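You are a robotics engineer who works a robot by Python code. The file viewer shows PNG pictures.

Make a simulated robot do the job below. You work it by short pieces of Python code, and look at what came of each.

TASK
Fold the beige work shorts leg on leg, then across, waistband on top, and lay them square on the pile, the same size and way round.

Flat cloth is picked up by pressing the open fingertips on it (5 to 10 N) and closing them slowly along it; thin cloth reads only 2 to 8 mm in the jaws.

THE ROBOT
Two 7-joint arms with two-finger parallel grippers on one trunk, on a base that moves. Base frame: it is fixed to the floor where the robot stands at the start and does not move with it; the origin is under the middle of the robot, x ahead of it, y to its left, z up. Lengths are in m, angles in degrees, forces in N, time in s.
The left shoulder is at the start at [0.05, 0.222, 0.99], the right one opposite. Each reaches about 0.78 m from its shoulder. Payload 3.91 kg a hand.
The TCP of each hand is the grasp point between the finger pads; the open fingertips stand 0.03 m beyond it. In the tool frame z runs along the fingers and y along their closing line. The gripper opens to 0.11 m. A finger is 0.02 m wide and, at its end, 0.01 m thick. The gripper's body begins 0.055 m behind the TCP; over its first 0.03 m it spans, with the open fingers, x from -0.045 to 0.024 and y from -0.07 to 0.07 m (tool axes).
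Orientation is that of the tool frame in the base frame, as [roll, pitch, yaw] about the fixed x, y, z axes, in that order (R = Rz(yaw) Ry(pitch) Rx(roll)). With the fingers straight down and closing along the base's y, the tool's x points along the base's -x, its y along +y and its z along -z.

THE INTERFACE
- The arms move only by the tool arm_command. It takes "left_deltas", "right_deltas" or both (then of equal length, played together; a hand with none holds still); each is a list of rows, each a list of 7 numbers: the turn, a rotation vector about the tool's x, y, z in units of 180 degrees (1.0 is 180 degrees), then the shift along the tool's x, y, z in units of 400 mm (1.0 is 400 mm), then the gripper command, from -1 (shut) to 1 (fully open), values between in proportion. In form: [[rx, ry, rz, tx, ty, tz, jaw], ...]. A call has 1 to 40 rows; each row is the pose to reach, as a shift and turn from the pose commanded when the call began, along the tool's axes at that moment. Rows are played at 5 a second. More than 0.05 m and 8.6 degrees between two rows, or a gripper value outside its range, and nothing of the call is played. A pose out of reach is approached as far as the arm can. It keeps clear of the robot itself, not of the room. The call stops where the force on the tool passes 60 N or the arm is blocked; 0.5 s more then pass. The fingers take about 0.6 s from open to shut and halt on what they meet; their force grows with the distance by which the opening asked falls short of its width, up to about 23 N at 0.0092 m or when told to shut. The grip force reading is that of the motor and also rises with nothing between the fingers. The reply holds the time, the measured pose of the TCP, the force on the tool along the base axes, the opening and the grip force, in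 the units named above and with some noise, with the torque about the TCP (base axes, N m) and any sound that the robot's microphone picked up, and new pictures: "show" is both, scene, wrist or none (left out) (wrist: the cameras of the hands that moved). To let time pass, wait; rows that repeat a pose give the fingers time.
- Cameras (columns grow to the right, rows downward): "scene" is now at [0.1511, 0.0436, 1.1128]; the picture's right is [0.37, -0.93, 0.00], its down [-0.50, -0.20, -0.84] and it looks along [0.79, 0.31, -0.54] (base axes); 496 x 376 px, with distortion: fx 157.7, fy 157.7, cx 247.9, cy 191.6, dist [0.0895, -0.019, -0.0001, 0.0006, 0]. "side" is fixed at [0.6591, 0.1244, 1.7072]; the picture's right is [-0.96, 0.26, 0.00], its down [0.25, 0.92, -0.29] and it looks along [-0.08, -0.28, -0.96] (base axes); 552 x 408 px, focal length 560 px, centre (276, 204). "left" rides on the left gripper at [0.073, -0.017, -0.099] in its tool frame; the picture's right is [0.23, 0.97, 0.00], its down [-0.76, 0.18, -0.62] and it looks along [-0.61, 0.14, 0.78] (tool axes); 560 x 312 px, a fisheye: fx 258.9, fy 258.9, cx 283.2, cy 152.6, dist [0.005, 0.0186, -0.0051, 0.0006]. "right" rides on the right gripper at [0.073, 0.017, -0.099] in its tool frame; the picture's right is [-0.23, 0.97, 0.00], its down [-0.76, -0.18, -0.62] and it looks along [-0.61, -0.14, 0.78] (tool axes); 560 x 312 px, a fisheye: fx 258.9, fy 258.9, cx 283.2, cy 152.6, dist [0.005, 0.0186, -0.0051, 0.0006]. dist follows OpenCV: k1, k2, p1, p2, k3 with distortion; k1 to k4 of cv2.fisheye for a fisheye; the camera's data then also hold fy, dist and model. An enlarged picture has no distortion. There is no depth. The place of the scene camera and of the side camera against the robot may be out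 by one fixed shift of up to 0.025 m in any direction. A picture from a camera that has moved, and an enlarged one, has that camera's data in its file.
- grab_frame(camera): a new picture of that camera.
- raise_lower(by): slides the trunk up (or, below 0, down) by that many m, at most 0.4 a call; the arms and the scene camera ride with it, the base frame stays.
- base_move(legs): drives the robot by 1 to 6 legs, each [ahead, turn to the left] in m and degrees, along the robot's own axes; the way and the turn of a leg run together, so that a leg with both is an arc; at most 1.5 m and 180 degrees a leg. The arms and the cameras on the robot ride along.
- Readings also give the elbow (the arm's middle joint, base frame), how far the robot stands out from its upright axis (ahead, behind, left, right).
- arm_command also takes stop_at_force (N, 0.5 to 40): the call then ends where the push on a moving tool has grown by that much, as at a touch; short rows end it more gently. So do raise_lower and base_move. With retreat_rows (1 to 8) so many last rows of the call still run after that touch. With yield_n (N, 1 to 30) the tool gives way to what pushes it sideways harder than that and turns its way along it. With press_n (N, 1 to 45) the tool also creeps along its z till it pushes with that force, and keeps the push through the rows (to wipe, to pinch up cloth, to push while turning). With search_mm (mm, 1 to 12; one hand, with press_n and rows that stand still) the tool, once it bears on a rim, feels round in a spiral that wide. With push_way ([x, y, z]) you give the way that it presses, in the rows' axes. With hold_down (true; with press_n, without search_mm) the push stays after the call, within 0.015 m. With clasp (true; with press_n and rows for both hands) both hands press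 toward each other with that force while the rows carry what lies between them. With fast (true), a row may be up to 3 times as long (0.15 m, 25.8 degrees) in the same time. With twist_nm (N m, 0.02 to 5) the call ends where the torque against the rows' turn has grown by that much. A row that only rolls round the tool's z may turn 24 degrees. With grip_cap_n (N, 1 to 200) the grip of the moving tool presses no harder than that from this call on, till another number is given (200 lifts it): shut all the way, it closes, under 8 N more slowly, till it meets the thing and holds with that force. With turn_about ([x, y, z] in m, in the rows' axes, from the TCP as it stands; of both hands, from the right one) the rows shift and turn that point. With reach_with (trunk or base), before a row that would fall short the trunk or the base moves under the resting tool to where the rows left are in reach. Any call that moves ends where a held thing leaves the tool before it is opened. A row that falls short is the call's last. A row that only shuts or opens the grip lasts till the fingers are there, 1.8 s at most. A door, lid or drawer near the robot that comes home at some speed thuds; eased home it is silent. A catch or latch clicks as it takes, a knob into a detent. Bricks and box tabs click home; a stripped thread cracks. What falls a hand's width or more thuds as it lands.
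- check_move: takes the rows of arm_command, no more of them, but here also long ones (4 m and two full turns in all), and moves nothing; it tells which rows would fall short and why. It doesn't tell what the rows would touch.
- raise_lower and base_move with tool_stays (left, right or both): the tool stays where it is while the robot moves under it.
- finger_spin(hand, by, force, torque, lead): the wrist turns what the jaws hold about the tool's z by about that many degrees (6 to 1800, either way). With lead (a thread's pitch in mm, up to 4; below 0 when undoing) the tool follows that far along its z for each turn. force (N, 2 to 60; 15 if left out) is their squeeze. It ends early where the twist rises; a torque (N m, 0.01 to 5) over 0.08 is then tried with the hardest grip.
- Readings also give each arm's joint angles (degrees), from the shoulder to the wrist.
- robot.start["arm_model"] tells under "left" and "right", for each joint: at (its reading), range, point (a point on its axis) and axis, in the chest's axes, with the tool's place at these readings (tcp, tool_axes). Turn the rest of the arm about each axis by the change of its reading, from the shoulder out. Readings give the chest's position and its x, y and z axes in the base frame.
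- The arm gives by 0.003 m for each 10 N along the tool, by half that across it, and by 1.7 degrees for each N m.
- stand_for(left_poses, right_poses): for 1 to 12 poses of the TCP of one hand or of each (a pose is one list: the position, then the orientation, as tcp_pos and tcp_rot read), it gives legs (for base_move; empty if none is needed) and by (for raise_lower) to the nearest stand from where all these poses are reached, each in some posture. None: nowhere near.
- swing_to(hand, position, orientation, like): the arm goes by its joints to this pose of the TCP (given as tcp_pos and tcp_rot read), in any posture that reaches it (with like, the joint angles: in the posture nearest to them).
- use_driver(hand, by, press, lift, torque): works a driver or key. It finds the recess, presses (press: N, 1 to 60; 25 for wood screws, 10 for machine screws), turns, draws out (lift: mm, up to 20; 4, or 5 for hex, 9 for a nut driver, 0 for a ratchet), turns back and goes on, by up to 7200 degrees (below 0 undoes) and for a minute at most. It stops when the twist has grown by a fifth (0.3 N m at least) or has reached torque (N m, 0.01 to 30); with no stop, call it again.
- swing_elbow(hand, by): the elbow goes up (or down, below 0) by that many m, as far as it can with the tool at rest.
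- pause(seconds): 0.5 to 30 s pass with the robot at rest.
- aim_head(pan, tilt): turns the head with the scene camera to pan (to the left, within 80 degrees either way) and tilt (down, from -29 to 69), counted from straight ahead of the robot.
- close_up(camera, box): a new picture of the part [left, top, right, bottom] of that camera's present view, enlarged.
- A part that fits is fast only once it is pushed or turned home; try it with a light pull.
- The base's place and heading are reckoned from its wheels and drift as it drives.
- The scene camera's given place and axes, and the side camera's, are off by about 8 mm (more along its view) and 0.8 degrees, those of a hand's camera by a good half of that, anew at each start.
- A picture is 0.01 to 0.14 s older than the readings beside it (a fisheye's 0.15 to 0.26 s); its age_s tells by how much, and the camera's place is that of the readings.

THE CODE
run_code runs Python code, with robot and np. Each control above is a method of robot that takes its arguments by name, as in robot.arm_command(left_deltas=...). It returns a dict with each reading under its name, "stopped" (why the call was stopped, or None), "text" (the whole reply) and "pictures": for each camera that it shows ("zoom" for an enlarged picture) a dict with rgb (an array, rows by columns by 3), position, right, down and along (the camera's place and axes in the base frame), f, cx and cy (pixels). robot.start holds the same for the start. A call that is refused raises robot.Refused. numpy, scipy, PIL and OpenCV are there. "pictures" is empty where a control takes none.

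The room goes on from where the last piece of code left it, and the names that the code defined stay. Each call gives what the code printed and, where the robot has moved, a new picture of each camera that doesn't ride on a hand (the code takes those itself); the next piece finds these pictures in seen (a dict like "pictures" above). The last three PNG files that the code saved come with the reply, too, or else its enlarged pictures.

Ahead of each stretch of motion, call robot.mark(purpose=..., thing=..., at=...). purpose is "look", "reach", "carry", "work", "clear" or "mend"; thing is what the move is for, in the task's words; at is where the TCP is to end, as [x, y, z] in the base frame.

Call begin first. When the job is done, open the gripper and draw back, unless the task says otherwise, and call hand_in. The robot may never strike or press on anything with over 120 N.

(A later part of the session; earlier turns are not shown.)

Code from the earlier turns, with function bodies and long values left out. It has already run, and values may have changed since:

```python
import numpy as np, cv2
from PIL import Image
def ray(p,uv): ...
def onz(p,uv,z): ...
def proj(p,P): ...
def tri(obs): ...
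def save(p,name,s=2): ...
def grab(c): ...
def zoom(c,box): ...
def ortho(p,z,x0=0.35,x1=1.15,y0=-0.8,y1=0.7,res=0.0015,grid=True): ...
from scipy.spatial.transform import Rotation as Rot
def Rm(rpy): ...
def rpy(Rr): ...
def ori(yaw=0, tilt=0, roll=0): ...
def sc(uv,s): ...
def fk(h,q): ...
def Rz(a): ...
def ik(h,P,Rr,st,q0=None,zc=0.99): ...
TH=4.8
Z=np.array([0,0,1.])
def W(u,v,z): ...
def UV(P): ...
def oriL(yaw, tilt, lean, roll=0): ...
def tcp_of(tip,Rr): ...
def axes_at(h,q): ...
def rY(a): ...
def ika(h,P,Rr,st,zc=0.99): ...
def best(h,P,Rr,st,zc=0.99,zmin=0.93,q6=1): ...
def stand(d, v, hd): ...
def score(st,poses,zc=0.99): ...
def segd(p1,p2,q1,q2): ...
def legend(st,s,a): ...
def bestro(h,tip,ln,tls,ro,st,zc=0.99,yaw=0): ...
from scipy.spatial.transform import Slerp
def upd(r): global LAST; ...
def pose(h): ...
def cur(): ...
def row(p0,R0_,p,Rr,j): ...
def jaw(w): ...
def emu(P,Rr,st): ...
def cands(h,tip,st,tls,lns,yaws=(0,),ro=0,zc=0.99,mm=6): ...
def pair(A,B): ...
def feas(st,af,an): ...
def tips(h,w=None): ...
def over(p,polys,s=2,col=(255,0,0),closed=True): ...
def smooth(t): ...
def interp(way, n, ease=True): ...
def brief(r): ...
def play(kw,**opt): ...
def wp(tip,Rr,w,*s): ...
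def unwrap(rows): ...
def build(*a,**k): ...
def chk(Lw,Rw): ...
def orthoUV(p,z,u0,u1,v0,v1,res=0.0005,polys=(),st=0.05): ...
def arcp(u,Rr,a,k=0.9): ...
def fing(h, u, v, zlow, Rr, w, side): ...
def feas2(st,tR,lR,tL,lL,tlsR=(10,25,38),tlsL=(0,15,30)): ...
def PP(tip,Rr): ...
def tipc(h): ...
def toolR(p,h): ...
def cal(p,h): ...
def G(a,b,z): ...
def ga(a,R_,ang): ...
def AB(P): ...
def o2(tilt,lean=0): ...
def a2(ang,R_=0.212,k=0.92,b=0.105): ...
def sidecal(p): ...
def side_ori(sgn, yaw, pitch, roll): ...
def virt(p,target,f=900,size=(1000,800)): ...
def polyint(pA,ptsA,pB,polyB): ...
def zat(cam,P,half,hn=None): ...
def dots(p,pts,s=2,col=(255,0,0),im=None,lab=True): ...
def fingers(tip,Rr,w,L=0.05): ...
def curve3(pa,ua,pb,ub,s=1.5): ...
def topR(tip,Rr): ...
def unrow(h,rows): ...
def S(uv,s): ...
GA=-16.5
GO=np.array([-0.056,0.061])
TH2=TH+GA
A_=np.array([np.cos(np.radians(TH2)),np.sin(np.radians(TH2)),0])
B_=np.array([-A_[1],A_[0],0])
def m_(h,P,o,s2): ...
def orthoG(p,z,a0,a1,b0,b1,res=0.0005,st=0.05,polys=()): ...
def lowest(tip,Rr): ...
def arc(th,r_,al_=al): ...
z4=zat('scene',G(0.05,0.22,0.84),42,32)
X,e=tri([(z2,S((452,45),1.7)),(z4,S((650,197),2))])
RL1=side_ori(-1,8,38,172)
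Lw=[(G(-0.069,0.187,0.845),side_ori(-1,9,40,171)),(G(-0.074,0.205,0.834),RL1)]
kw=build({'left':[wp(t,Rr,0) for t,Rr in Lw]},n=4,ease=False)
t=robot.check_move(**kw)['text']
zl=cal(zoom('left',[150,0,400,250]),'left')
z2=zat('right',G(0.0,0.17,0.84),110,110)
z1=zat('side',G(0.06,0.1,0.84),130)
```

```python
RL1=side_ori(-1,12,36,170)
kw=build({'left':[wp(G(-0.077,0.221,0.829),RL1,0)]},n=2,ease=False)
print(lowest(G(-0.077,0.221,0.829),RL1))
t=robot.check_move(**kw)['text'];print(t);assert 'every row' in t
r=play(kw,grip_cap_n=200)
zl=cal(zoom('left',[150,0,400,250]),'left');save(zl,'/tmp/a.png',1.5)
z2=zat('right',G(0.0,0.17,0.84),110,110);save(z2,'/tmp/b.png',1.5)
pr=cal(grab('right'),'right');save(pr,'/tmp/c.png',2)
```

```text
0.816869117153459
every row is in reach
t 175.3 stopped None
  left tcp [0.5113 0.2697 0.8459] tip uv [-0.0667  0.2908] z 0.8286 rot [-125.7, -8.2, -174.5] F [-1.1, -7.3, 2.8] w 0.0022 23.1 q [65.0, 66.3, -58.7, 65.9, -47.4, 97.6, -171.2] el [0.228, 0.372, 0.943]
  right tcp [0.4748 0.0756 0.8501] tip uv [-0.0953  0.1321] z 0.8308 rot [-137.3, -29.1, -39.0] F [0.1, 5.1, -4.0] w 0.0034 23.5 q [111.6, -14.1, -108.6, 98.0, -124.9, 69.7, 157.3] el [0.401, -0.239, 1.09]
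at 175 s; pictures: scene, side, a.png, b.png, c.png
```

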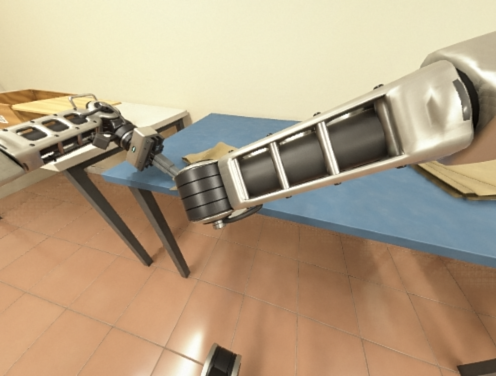

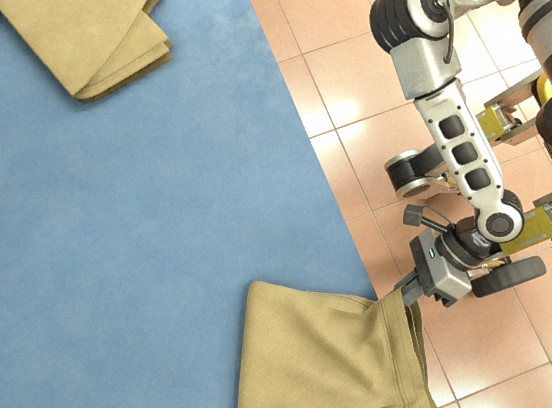

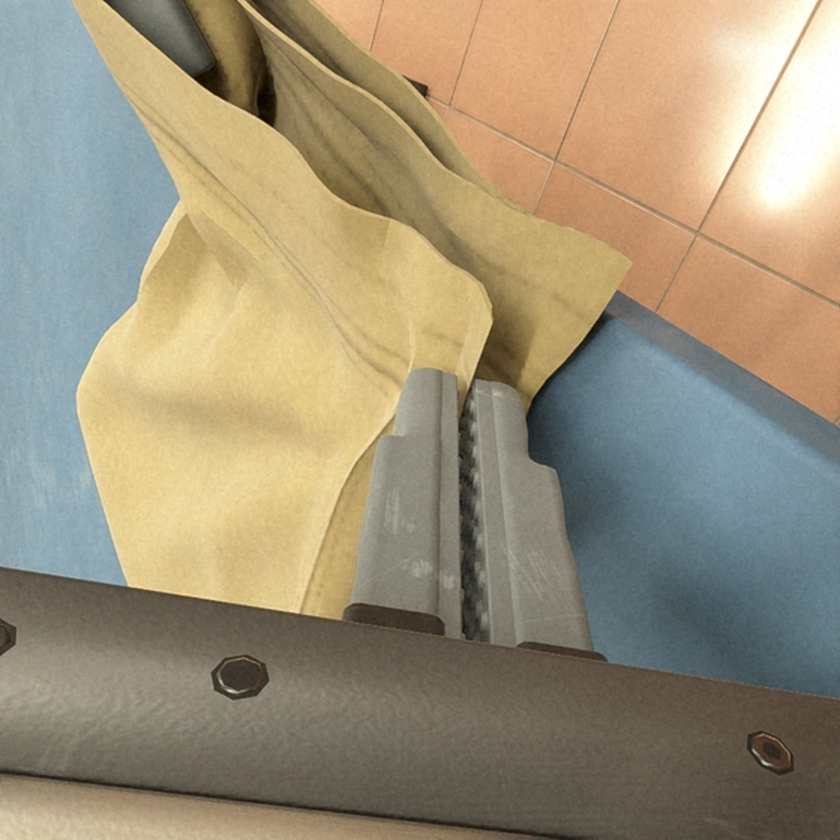

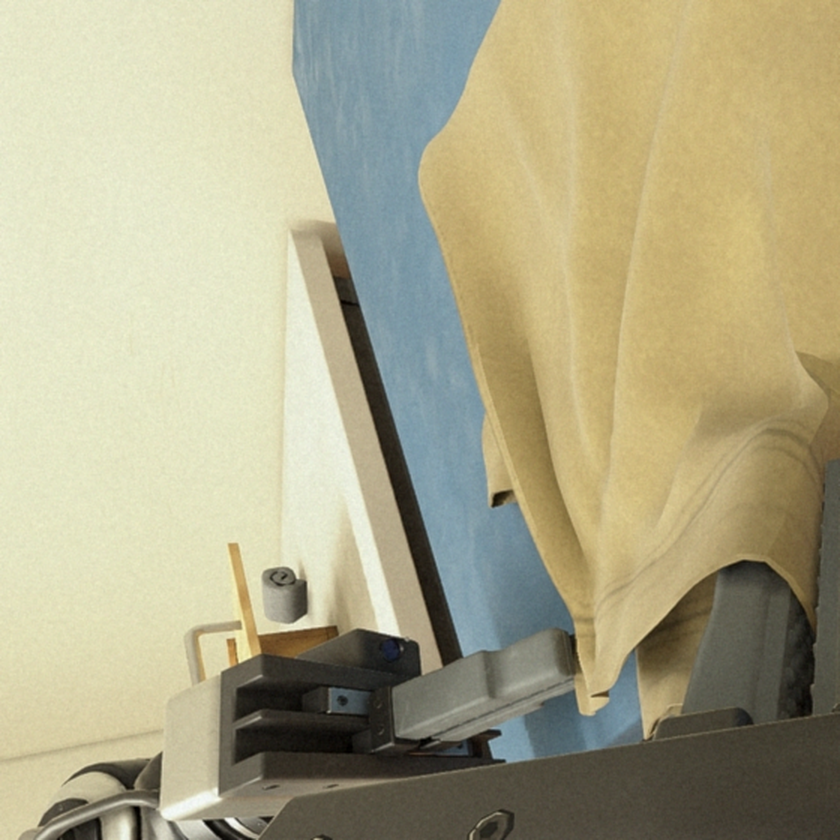

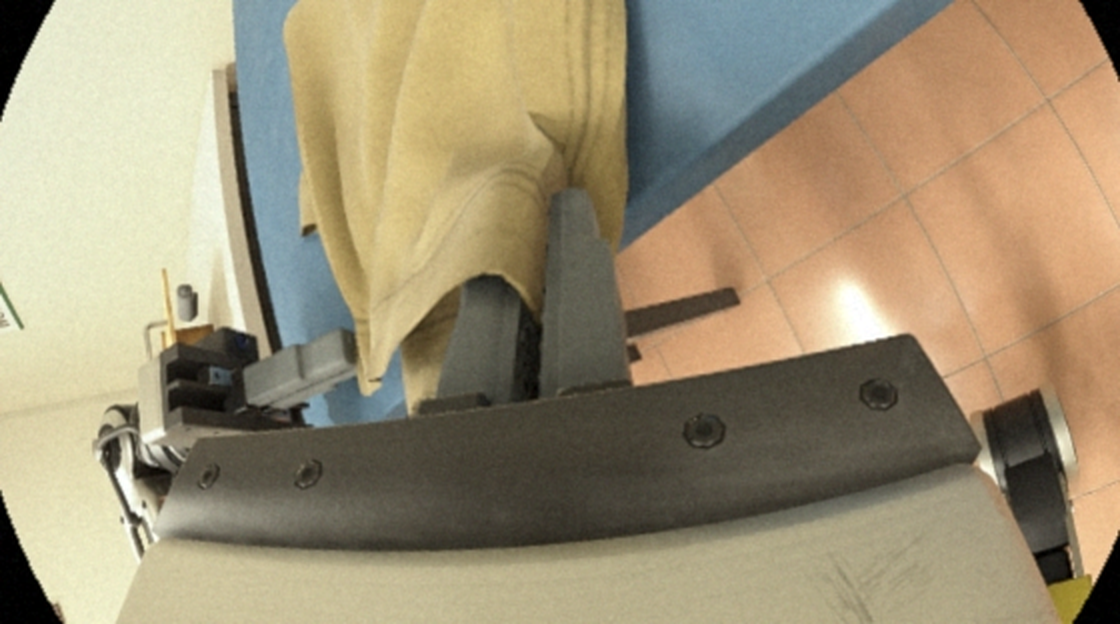

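```python
tL,RLc=unrow('left',[[0]*7])[0];tR,RRc=unrow('right',[[0]*7])[0]
p0,r0=pose('left')
robot.mark(purpose='clear',thing='waistband of the beige work shorts',at=list(tcp_of(G(-0.07,0.27,0.90),RLc)))
r=play({'left_deltas':[row(p0,r0,p0-0.004*B_,r0,jaw(0.02))]})
fR=RRc[:,2]
kw2=build({'left':[wp(G(-0.078,0.25,0.848),RLc,0.022,1),wp(G(-0.07,0.275,0.90),side_ori(-1,25,50,172),0.03,2)]},n=4)
print(robot.check_move(**kw2)['text'])
print(chk(None,[(tR-0.03*fR-0.008*Z,RRc,cur()),(tR-0.068*fR-0.018*Z,RRc,cur()),(G(-0.11,0.0,0.90),side_ori(1,56,52,50),cur())]))
```

```text
t 176.0 stopped None
  left tcp [0.5099 0.269  0.8458] tip uv [-0.068   0.2904] z 0.8283 rot [-126.2, -8.4, -173.8] F [-1.1, 0.5, 0.9] w 0.0202 0.1 q [64.7, 67.0, -58.6, 67.0, -47.5, 96.8, -170.4] el [0.226, 0.374, 0.944]
  right tcp [0.4756 0.073  0.8503] tip uv [-0.0946  0.1291] z 0.8310 rot [-137.4, -29.3, -39.7] F [0.6, -1.5, -3.0] w 0.0032 23.0 q [111.8, -14.0, -108.7, 98.2, -124.8, 70.3, 157.6] el [0.401, -0.239, 1.09]
Traceback (most recent call last):
  File "code116", line 7, in <module>
    kw2=build({'left':[wp(G(-0.078,0.25,0.848),RLc,0.022,1),wp(G(-0.07,0.275,0.90),side_ori(-1,25,50,172),0.03,2)]},n=4)
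  File "code21", line 13, in build
    def build(*a,**k): return {h:unwrap(v) for h,v in _build(*a,**k).items()}
                                                      ~~~~~~^^^^^^^^
  File "code20", line 38, in build
    raise ValueError('too long')
ValueError: too long
at 176 s; pictures: scene, side
```

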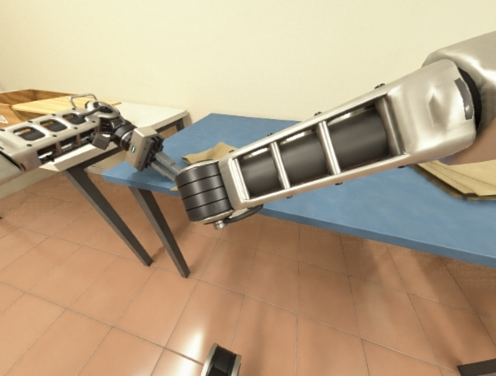

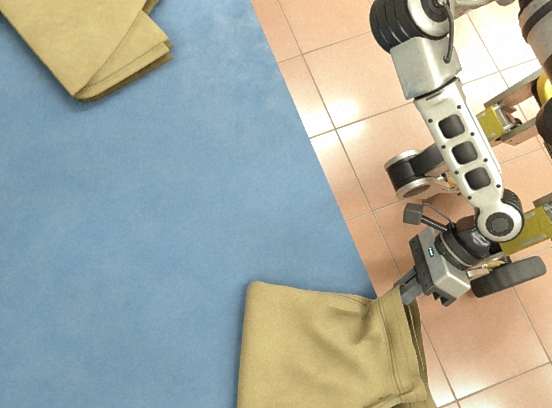

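```python
zl=cal(zoom('left',[150,0,400,250]),'left');save(zl,'/tmp/a.png',1.5)
z2=zat('right',G(0.0,0.17,0.84),110,110);save(z2,'/tmp/b.png',1.5)
z1=zat('side',G(0.03,0.1,0.84),105);Image.fromarray(orthoG(z1,0.82,-0.15,0.22,-0.05,0.23,res=0.0004)).save('/tmp/c.png')
```

```text
at 176 s; pictures: a.png, b.png, c.png
```

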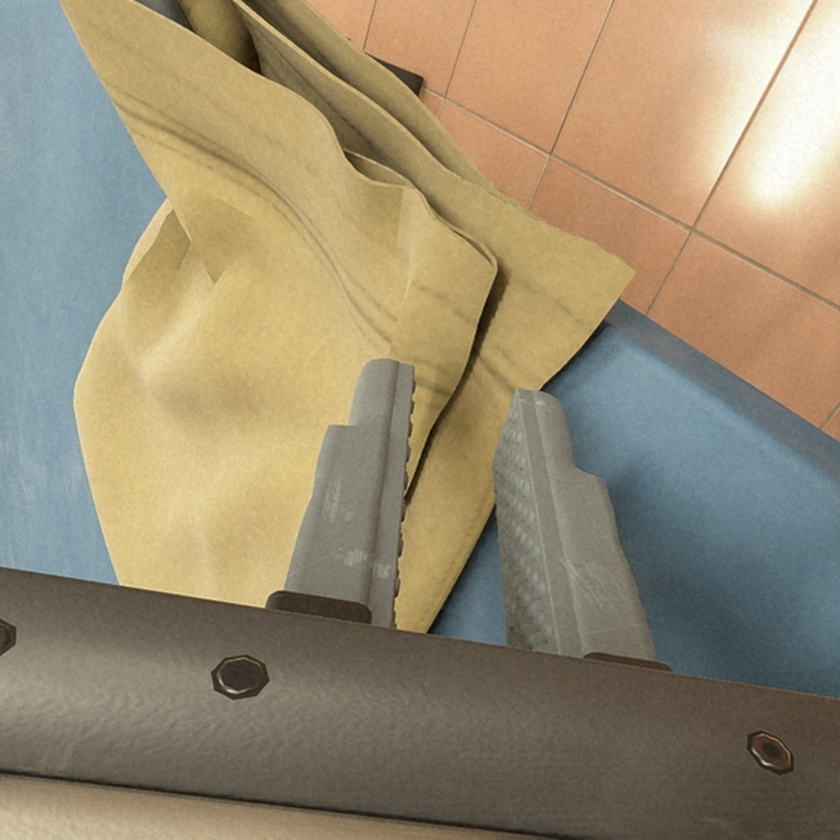

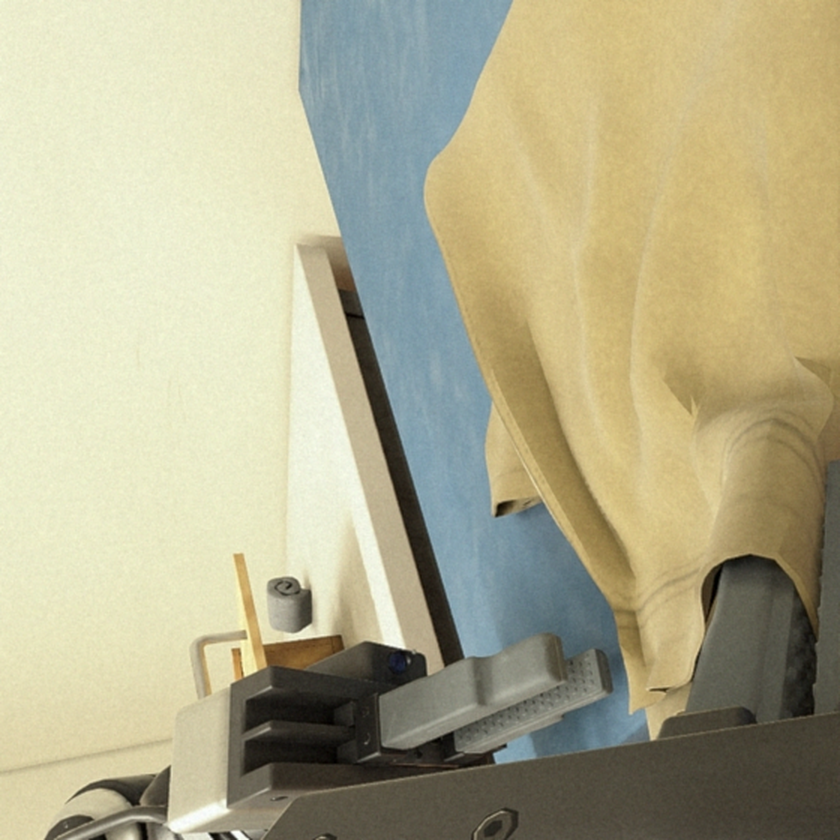

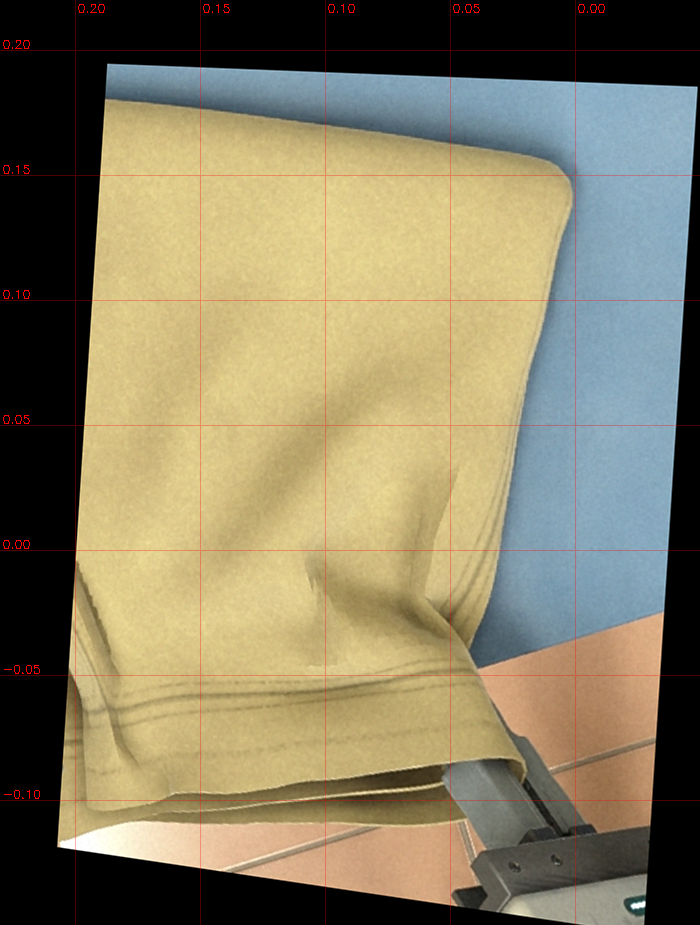

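```python
tL,RLc=unrow('left',[[0]*7])[0];tR,RRc=unrow('right',[[0]*7])[0];fR=RRc[:,2]
RwS=[wp(tR-0.03*fR-0.010*Z,RRc,0.016,1.5),wp(tR-0.068*fR-0.022*Z,side_ori(1,56,42,44),0.018,3.2),wp(G(-0.115,0.0,0.90),side_ori(1,54,52,62),0.03,6)]
LwS=[wp(G(-0.078,0.24,0.845),RLc,0.022,1.5),wp(G(-0.074,0.258,0.875),side_ori(-1,20,43,171),0.026,3.2),wp(G(-0.06,0.265,0.915),side_ori(-1,36,54,173),0.04,6)]
kw=build({'right':RwS,'left':LwS})
print(len(kw['left_deltas']))
t=robot.check_move(**kw)['text'];print(t);assert 'every row' in t
robot.mark(purpose='clear',thing='waistband of the beige work shorts',at=list(RwS[-1][0]))
r=play({'right_deltas':[[0,0,0,0,0,0,jaw(0.016)]]})
kw=build({'right':RwS,'left':LwS})
r=play(kw)
z1=zat('side',G(0.03,0.1,0.84),120);Image.fromarray(orthoG(z1,0.815,-0.17,0.22,-0.05,0.23,res=0.0004)).save('/tmp/a.png')
z2=zat('right',G(0.0,0.05,0.81),150,150);save(z2,'/tmp/b.png',1.7)
zl=zat('left',G(-0.02,0.2,0.81),150,150);save(zl,'/tmp/c.png',1.7)
```

```text
6
every row is in reach
t 181.3 stopped None
  left tcp [0.5099 0.2689 0.846 ] tip uv [-0.068   0.2903] z 0.8285 rot [-126.2, -8.3, -173.9] F [-1.0, 0.3, 0.8] w 0.0202 0.2 q [64.7, 67.0, -58.6, 67.0, -47.5, 96.8, -170.4] el [0.226, 0.374, 0.944]
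  right tcp [0.4756 0.0731 0.8504] tip uv [-0.0946  0.1293] z 0.8312 rot [-137.3, -29.3, -39.6] F [0.5, -1.6, -2.8] w 0.0162 0.0 q [111.7, -14.0, -108.7, 98.2, -124.8, 70.3, 157.6] el [0.401, -0.239, 1.09]
t 183.9 stopped None
  left tcp [0.5286 0.3052 0.9397] tip uv [-0.0384  0.3325] z 0.9155 rot [-144.0, -3.9, -150.2] F [-0.7, 2.0, 1.3] w 0.0396 0.1 q [81.6, 70.7, -57.6, 75.1, -66.5, 95.7, -141.9] el [0.216, 0.381, 0.984]
  right tcp [0.4128 0.0333 0.923 ] tip uv [-0.1652  0.0941] z 0.8993 rot [-159.8, -32.7, -9.7] F [0.7, -1.3, -2.3] w 0.0302 0.0 q [115.4, -5.0, -90.8, 107.7, -104.9, 81.3, 123.8] el [0.404, -0.284, 1.116]
at 184 s; pictures: scene, side, a.png, b.png, c.png
```

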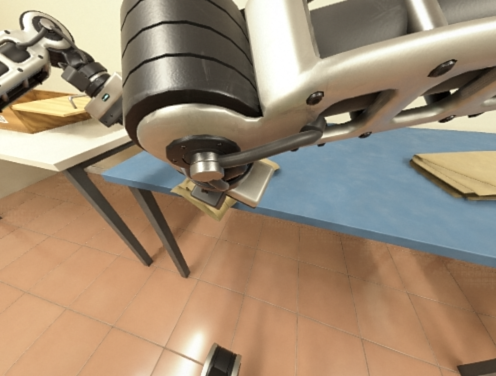

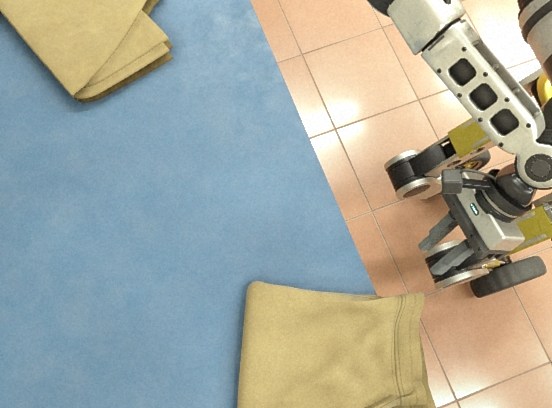

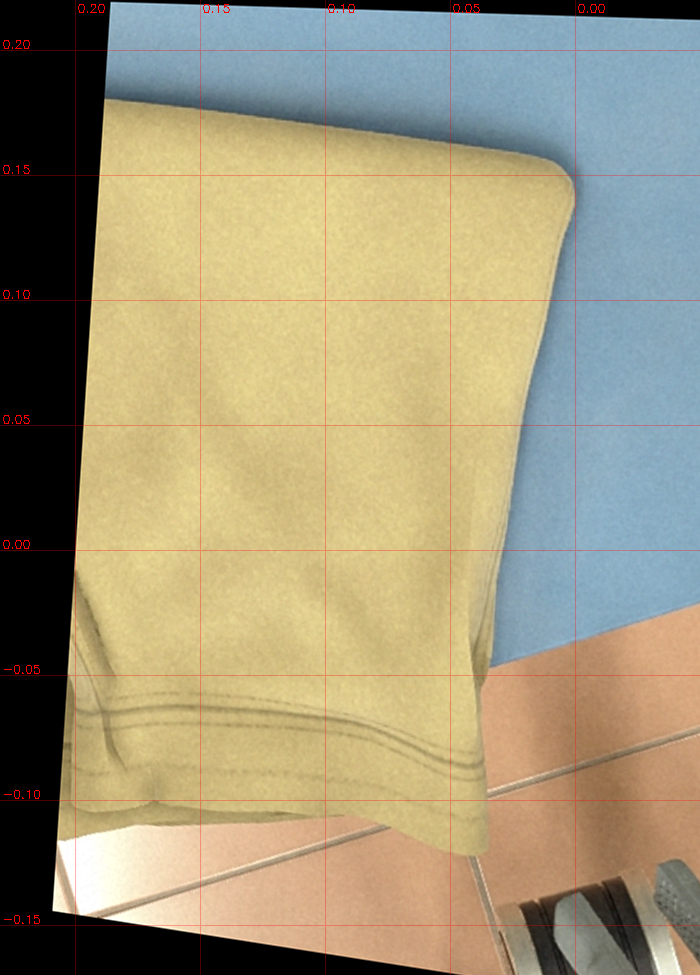

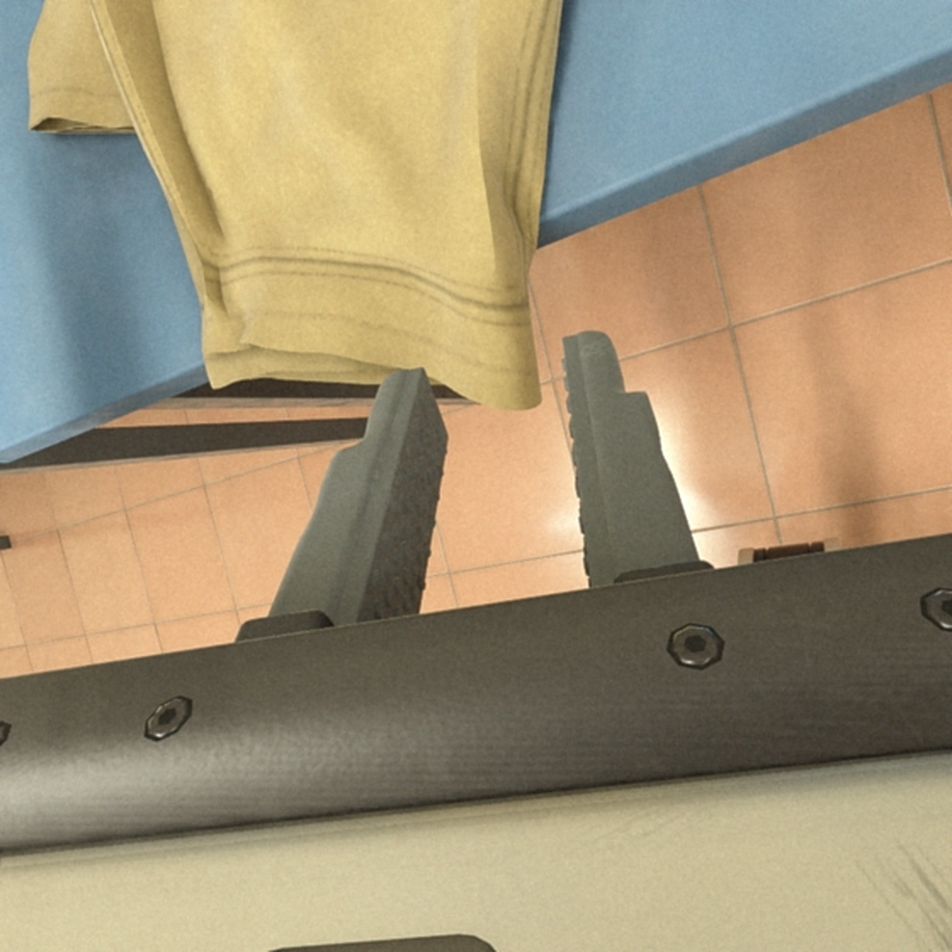

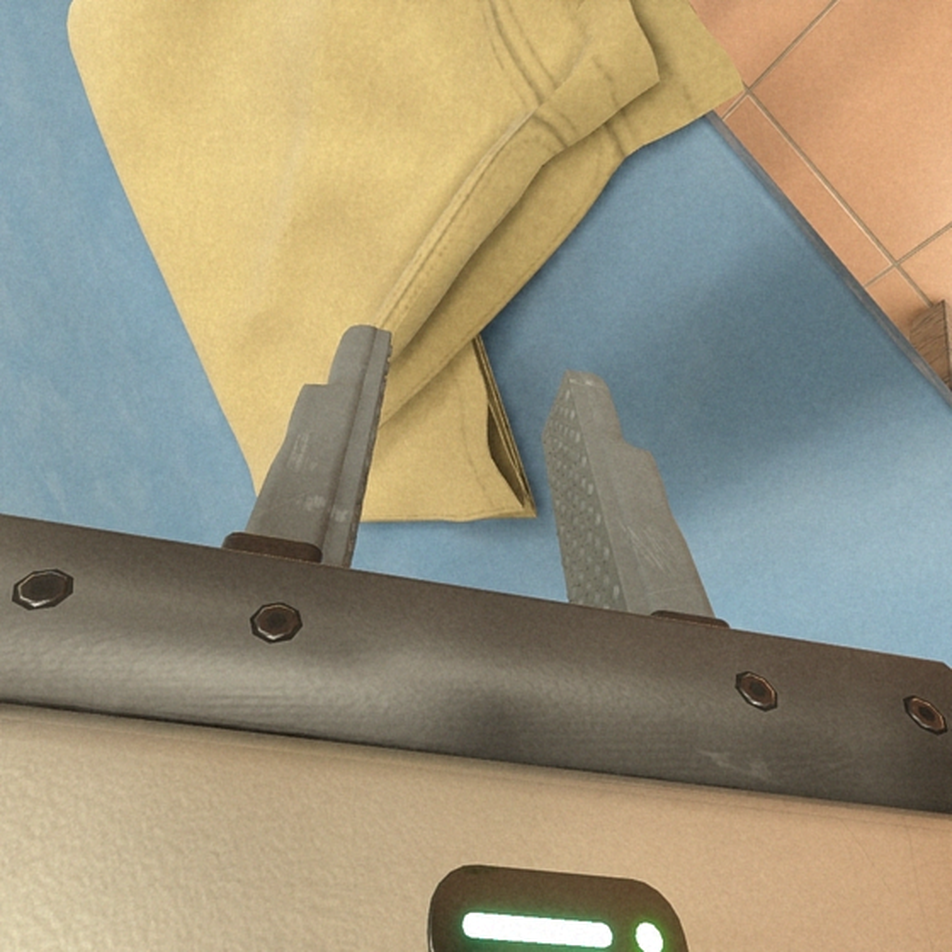

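```python
def setG(ga,go):
    global GA,GO,TH2,A_,B_
    GA=ga;GO=np.array(go);TH2=TH+GA
    A_=np.array([np.cos(np.radians(TH2)),np.sin(np.radians(TH2)),0]);B_=np.array([-A_[1],A_[0],0])
Fr=UV(G(0.156,0.0,0.8));print(Fr)
setG(-24.0,Fr)   # origin: right end of the fold; a<0 toward the waistband
zl=cal(zoom('left',[40,0,440,312]),'left');pr=cal(grab('right'),'right');pl=cal(grab('left'),'left')
a=orthoG(z1,0.815,-0.33,0.06,-0.05,0.36,res=0.0006);b=orthoG(zl,0.812,-0.33,0.06,-0.05,0.36,res=0.0006)
Image.fromarray(np.hstack([a,b])).save('/tmp/a.png')
Image.fromarray(orthoG(pr,0.812,-0.33,0.06,-0.05,0.36,res=0.0006)).save('/tmp/b.png')
zp=zoom('scene',[395,125,496,215]);save(zp,'/tmp/c.png',2)
```

```text
[0.09357588 0.01669361]
at 184 s; pictures: a.png, b.png, c.png
```

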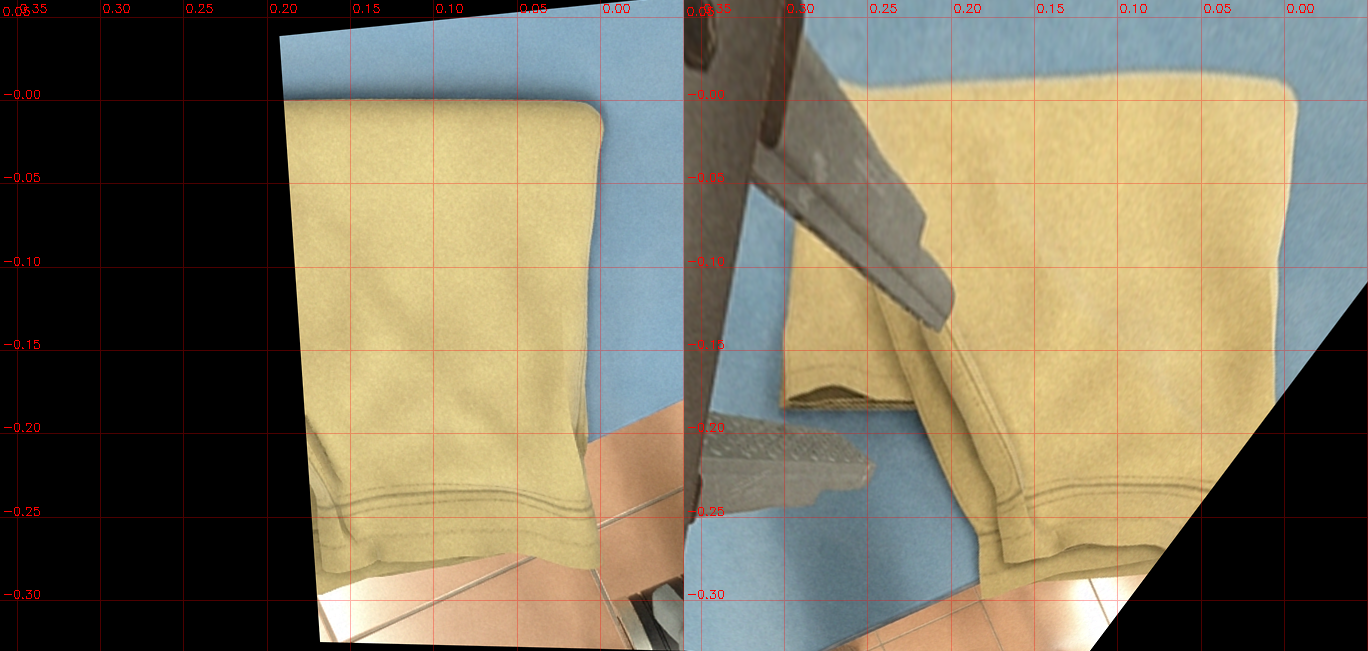

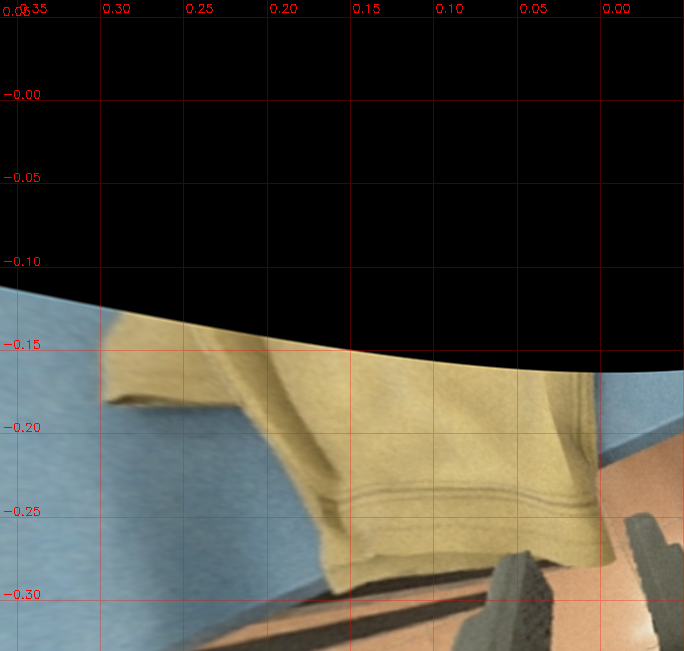

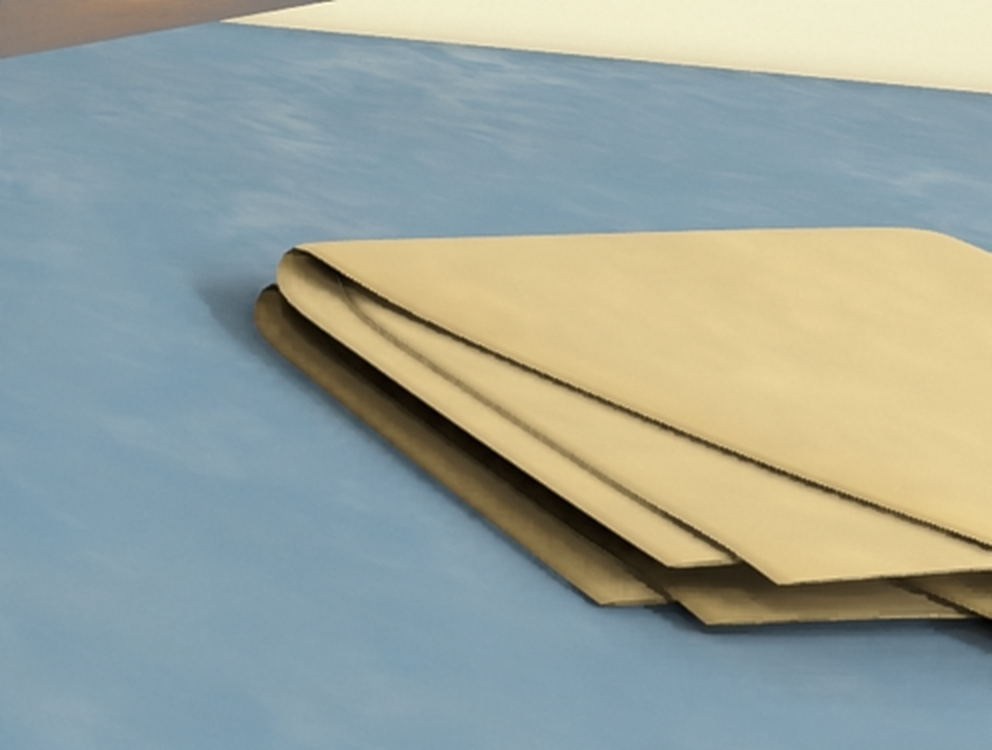

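```python
def pin(h,tilt,lean):
    # closing along a, camera inward; tilt>0 fingers ahead; lean>0 wrist outward
    s=1 if h=='left' else -1
    return oriL(TH2,tilt,s*lean,-s*90)
for h in('left','right'):
    Rr=pin(h,-10,10);print(h,(np.stack([A_,B_,Z])@Rr).round(2).T.tolist())
st=cur();print(st,UV(np.array([st[0],st[1],0])))
PL=G(-0.016,0.232,0.81);PR=G(-0.016,0.04,0.81)
for leg in [(0.18,0),(0.22,0),(0.25,0),(0.22,8),(0.25,10),(0.22,-8)]:
    s2=legend(st,*leg);out=[]
    for h,P in(('left',PL),('right',PR)):
        Rr=pin(h,-10,12);b=best(h,tcp_of(P,Rr),Rr,s2);out.append((int(b[0]),None if b[1] is None else b[1].astype(int).tolist()))
    print(leg,UV(np.array([s2[0],s2[1],0])).round(2),out)
```

```text
left [[-0.0, -0.98, 0.17], [-0.98, 0.03, 0.17], [-0.17, -0.17, -0.97]]
right [[-0.0, 0.98, 0.17], [0.98, 0.03, -0.17], [-0.17, 0.17, -0.97]]
(0.0792, -0.1288, 3.1) [-0.52848074 -0.04573828]
(0.18, 0) [-0.35 -0.05] [(22, [109, 38, -121, 60, -57, 93, -98]), (22, [93, -1, -88, 70, -78, 81, 2])]
(0.22, 0) [-0.31 -0.05] [(23, [110, 47, -117, 75, -61, 92, -90]), (24, [97, 2, -92, 81, -75, 75, 10])]
(0.25, 0) [-0.28 -0.05] [(25, [114, 52, -121, 85, -61, 90, -87]), (25, [97, 3, -92, 89, -77, 74, 16])]
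(0.22, 8) [-0.31 -0.04] [(24, [108, 30, -118, 65, -56, 91, -94]), (38, [98, 16, -93, 93, -77, 74, 16])]
(0.25, 10) [-0.28 -0.03] [(26, [110, 32, -119, 73, -56, 88, -90]), (29, [117, 16, -114, 103, -60, 55, 15])]
(0.22, -8) [-0.31 -0.07] [(20, [114, 63, -118, 83, -66, 94, -89]), (10, [96, -12, -92, 68, -74, 77, 2])]
at 184 s; pictures: none, as the robot has not moved
```

```python
robot.mark(purpose='reach',thing='folded beige work shorts',at=list(tcp_of(PR,pin('right',-10,12))))
r=upd(robot.base_move(legs=[[0.2,0]]));brief(r);print(cur())
z1=zat('side',G(-0.1,0.1,0.84),120)
Image.fromarray(dots(z1,np.vstack(tips('right')+tips('left')),s=1.5,lab=False)).save('/tmp/a.png')
zl=cal(zoom('left',[100,0,460,312]),'left');save(zl,'/tmp/b.png',1.7)
zr=cal(zoom('right',[100,0,460,312]),'right');save(zr,'/tmp/c.png',1.7)
```

```text
t 185.7 stopped None
  left tcp [0.7303 0.314  0.9397] tip uv [0.1633 0.3243] z 0.9155 rot [-144.0, -3.9, -150.4] F [0.1, 0.9, 0.6] w 0.0396 0.0 q [81.6, 70.7, -57.6, 75.1, -66.5, 95.7, -141.9] el [0.418, 0.391, 0.984]
  right tcp [0.6132 0.0424 0.9235] tip uv [0.0353 0.0864] z 0.8998 rot [-159.7, -32.7, -10.0] F [1.0, -1.3, -1.4] w 0.0302 0.0 q [115.4, -5.0, -90.7, 107.8, -104.9, 81.4, 123.8] el [0.603, -0.274, 1.117]
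(0.2782, -0.1148, 2.9)
at 186 s; pictures: scene, side, a.png, b.png, c.png
```

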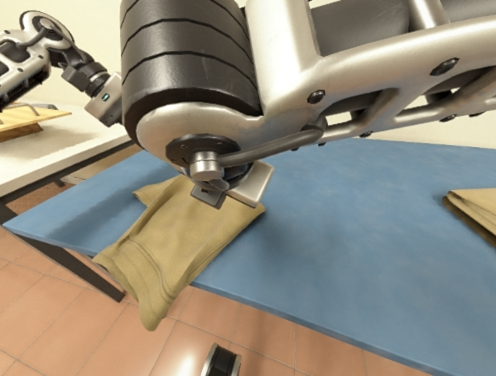

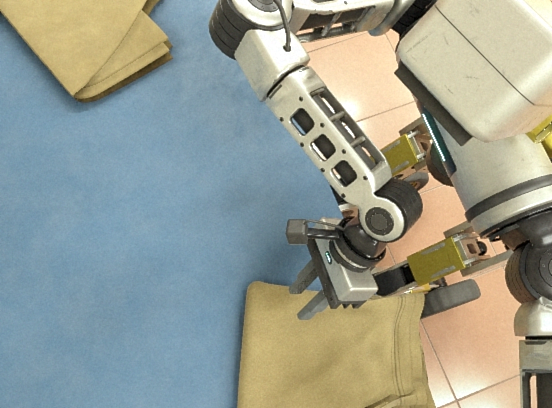

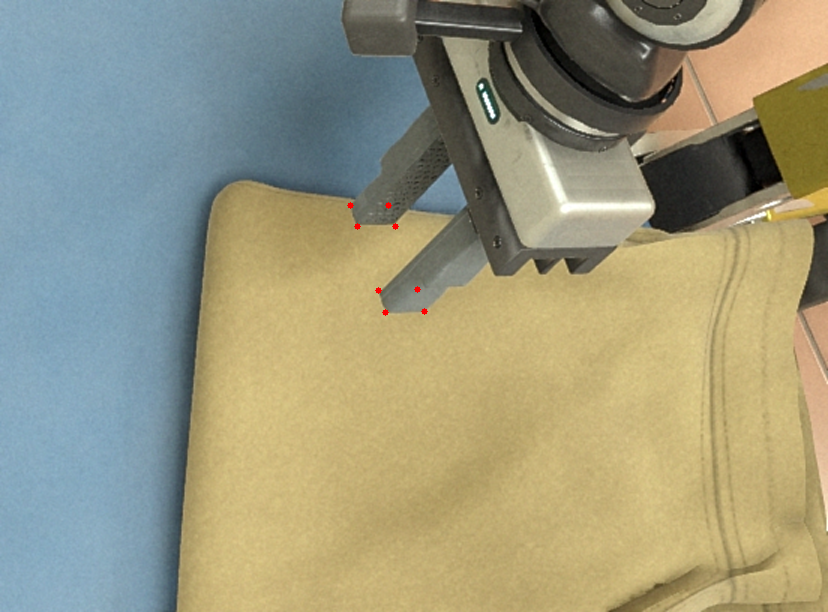

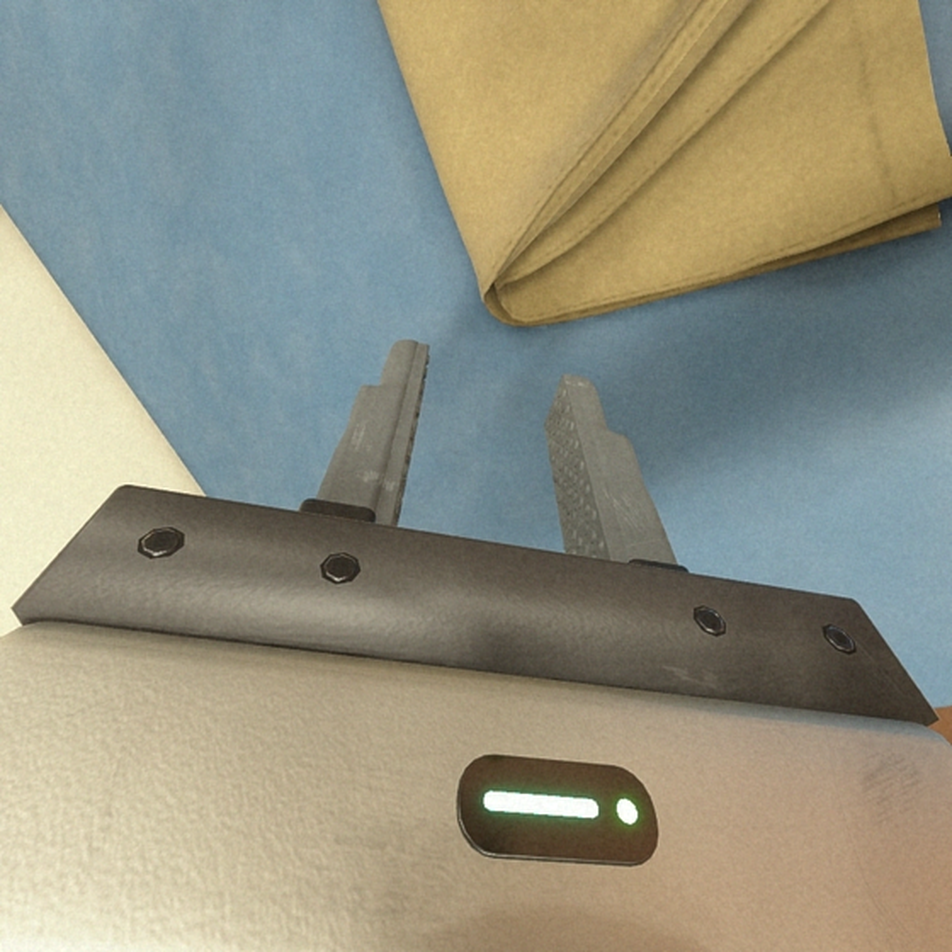

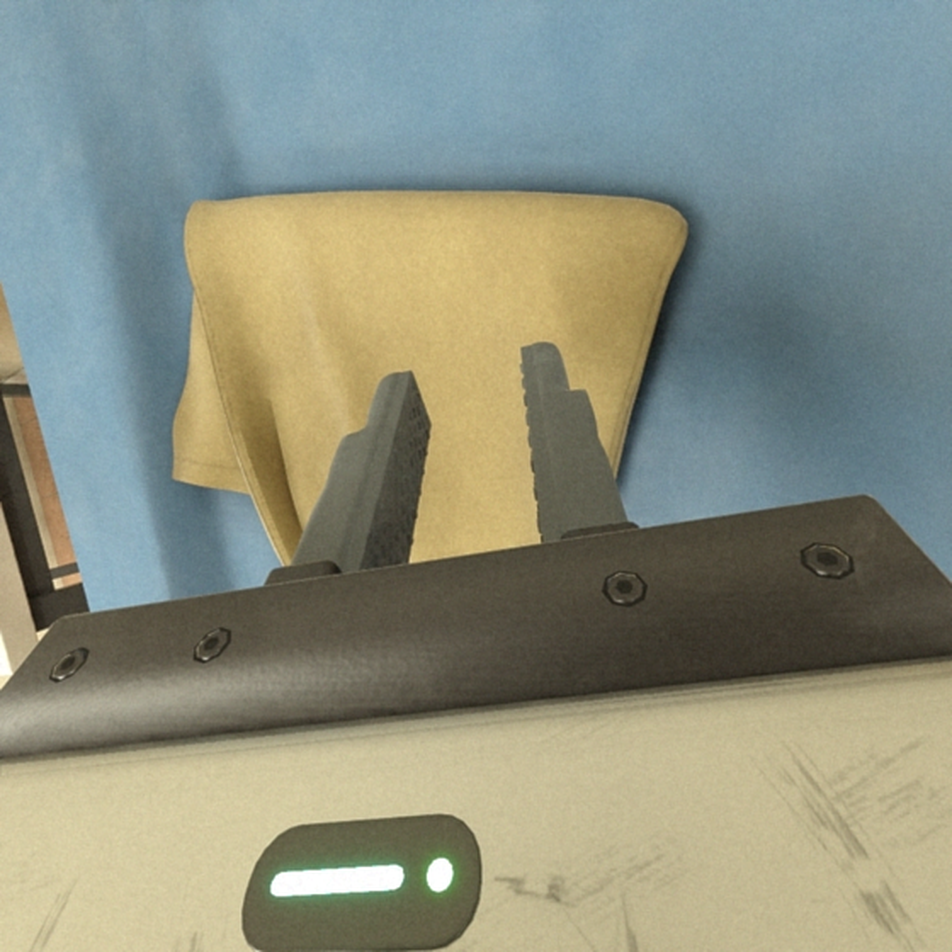

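```python
X,e=tri([(zl,S((490,290),1.7)),(zr,S((192,205),1.7))]);print('left end top',AB(X).round(4),X[2].round(4),e)
for z in(0.80,0.806,0.812): print(z,AB(onz(zl,S([(484,298),(505,322),(530,326),(700,290),(938,226)],1.7),z)).round(3).tolist())
print('side nose',AB(onz(z1,S([(212,205),(203,280),(190,450),(178,605),(240,181),(330,198)],1.5),0.812)).round(4).tolist())
for z in(0.812,0.82,0.825): print(z,'R sil',AB(onz(zr,S([(660,204),(560,192),(400,191),(260,197)],1.7),z)).round(3).tolist(),'L sil',AB(onz(zl,S([(378,0),(430,135),(470,250)],1.7),z)).round(3).tolist())
zz=zat('left',G(-0.02,0.275,0.81),30,30);save(zz,'/tmp/a.png',1.5)
```

```text
left end top [-0.0109  0.2694] 0.8229 [0.0011, 0.0011]
0.8 [[0.008, 0.268], [-0.0, 0.284], [-0.014, 0.291], [-0.099, 0.302], [-0.174, 0.308]]
0.806 [[0.004, 0.269], [-0.004, 0.285], [-0.018, 0.291], [-0.1, 0.302], [-0.174, 0.308]]
0.812 [[0.0, 0.27], [-0.008, 0.285], [-0.021, 0.292], [-0.102, 0.302], [-0.173, 0.308]]
side nose [[-0.0011, 0.0105], [0.0002, 0.0453], [-0.0002, 0.1214], [-0.0005, 0.1875], [-0.0133, -0.0017], [-0.0561, 0.0035]]
0.812 R sil [[-0.003, 0.011], [0.001, 0.053], [0.002, 0.135], [-0.002, 0.229]] L sil [[0.005, 0.126], [0.001, 0.189], [-0.001, 0.245]]
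0.82 R sil [[-0.006, 0.01], [-0.001, 0.05], [-0.001, 0.129], [-0.004, 0.22]] L sil [[-0.0, 0.132], [-0.005, 0.193], [-0.006, 0.247]]
0.825 R sil [[-0.007, 0.009], [-0.003, 0.049], [-0.003, 0.126], [-0.006, 0.214]] L sil [[-0.004, 0.136], [-0.008, 0.195], [-0.01, 0.249]]
at 186 s; pictures: a.png
```

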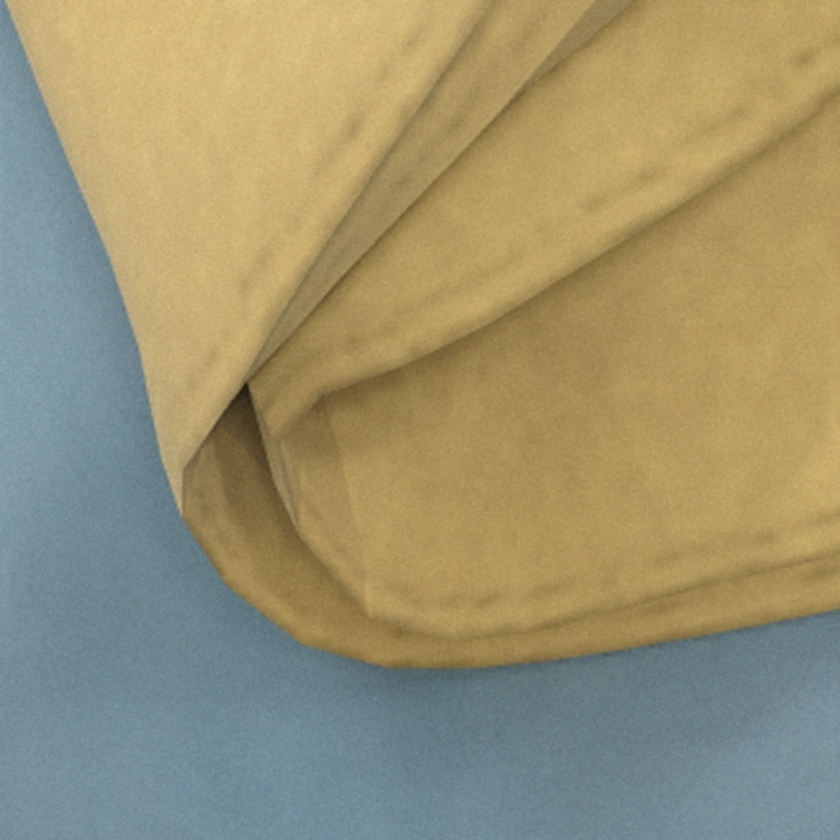

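```python
RLp=pin('left',-9,11);RRp=pin('right',-9,11);wpz=0.058
TL=G(-0.0215,0.226,0.8105);TR=G(-0.0185,0.041,0.8105)
def mid(Ra,Rb,t): return Slerp([0,1],Rot.from_matrix([Ra,Rb]))(t).as_matrix()
tL,RLc=unrow('left',[[0]*7])[0];tR,RRc=unrow('right',[[0]*7])[0]
print(AB(tL),AB(tR))
kw=build({'left':[wp(G(-0.03,0.25,0.885),mid(RLc,RLp,0.65),0.052,2),wp(TL-0.035*RLp[:,2],RLp,wpz,3)],'right':[wp(G(-0.035,0.04,0.88),mid(RRc,RRp,0.68),0.05,2),wp(TR-0.035*RRp[:,2],RRp,wpz,3)]})
print(len(kw['left_deltas']))
t=robot.check_move(**kw)['text'];print(t);assert 'every row' in t
robot.mark(purpose='reach',thing='fold edge of the beige work shorts',at=list(tcp_of(TR,RRp)))
r=play(kw)
for h,T,Rr,n in(('left',TL,RLp,'a'),('right',TR,RRp,'b')):
    z=zat(h,T,110,110);im=over(z,fingers(T,Rr,wpz)[::2],s=1.5);Image.fromarray(im).save(f'/tmp/{n}.png')
z4=zat('scene',G(-0.03,0.13,0.84),80);save(z4,'/tmp/c.png',1.8)
```

```text
[-0.06144195  0.30939024] [-0.08154768  0.0399489 ]
12
every row is in reach
t 189.4 stopped None
  left tcp [0.7621 0.2138 0.8736] tip uv [0.1741 0.2352] z 0.8445 rot [171.1, -11.0, -109.3] F [-1.0, -0.3, 1.3] w 0.0587 0.1 q [94.5, 45.6, -84.3, 69.1, -78.6, 107.9, -86.6] el [0.529, 0.32, 1.011]
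  right tcp [0.6946 0.0152 0.8742] tip uv [0.0949 0.0534] z 0.8451 rot [-171.0, -11.1, 70.7] F [1.0, -0.7, -0.3] w 0.0584 0.1 q [97.3, 1.3, -86.6, 76.5, -76.3, 83.0, 6.8] el [0.634, -0.306, 1.03]
at 189 s; pictures: scene, side, a.png, b.png, c.png
```

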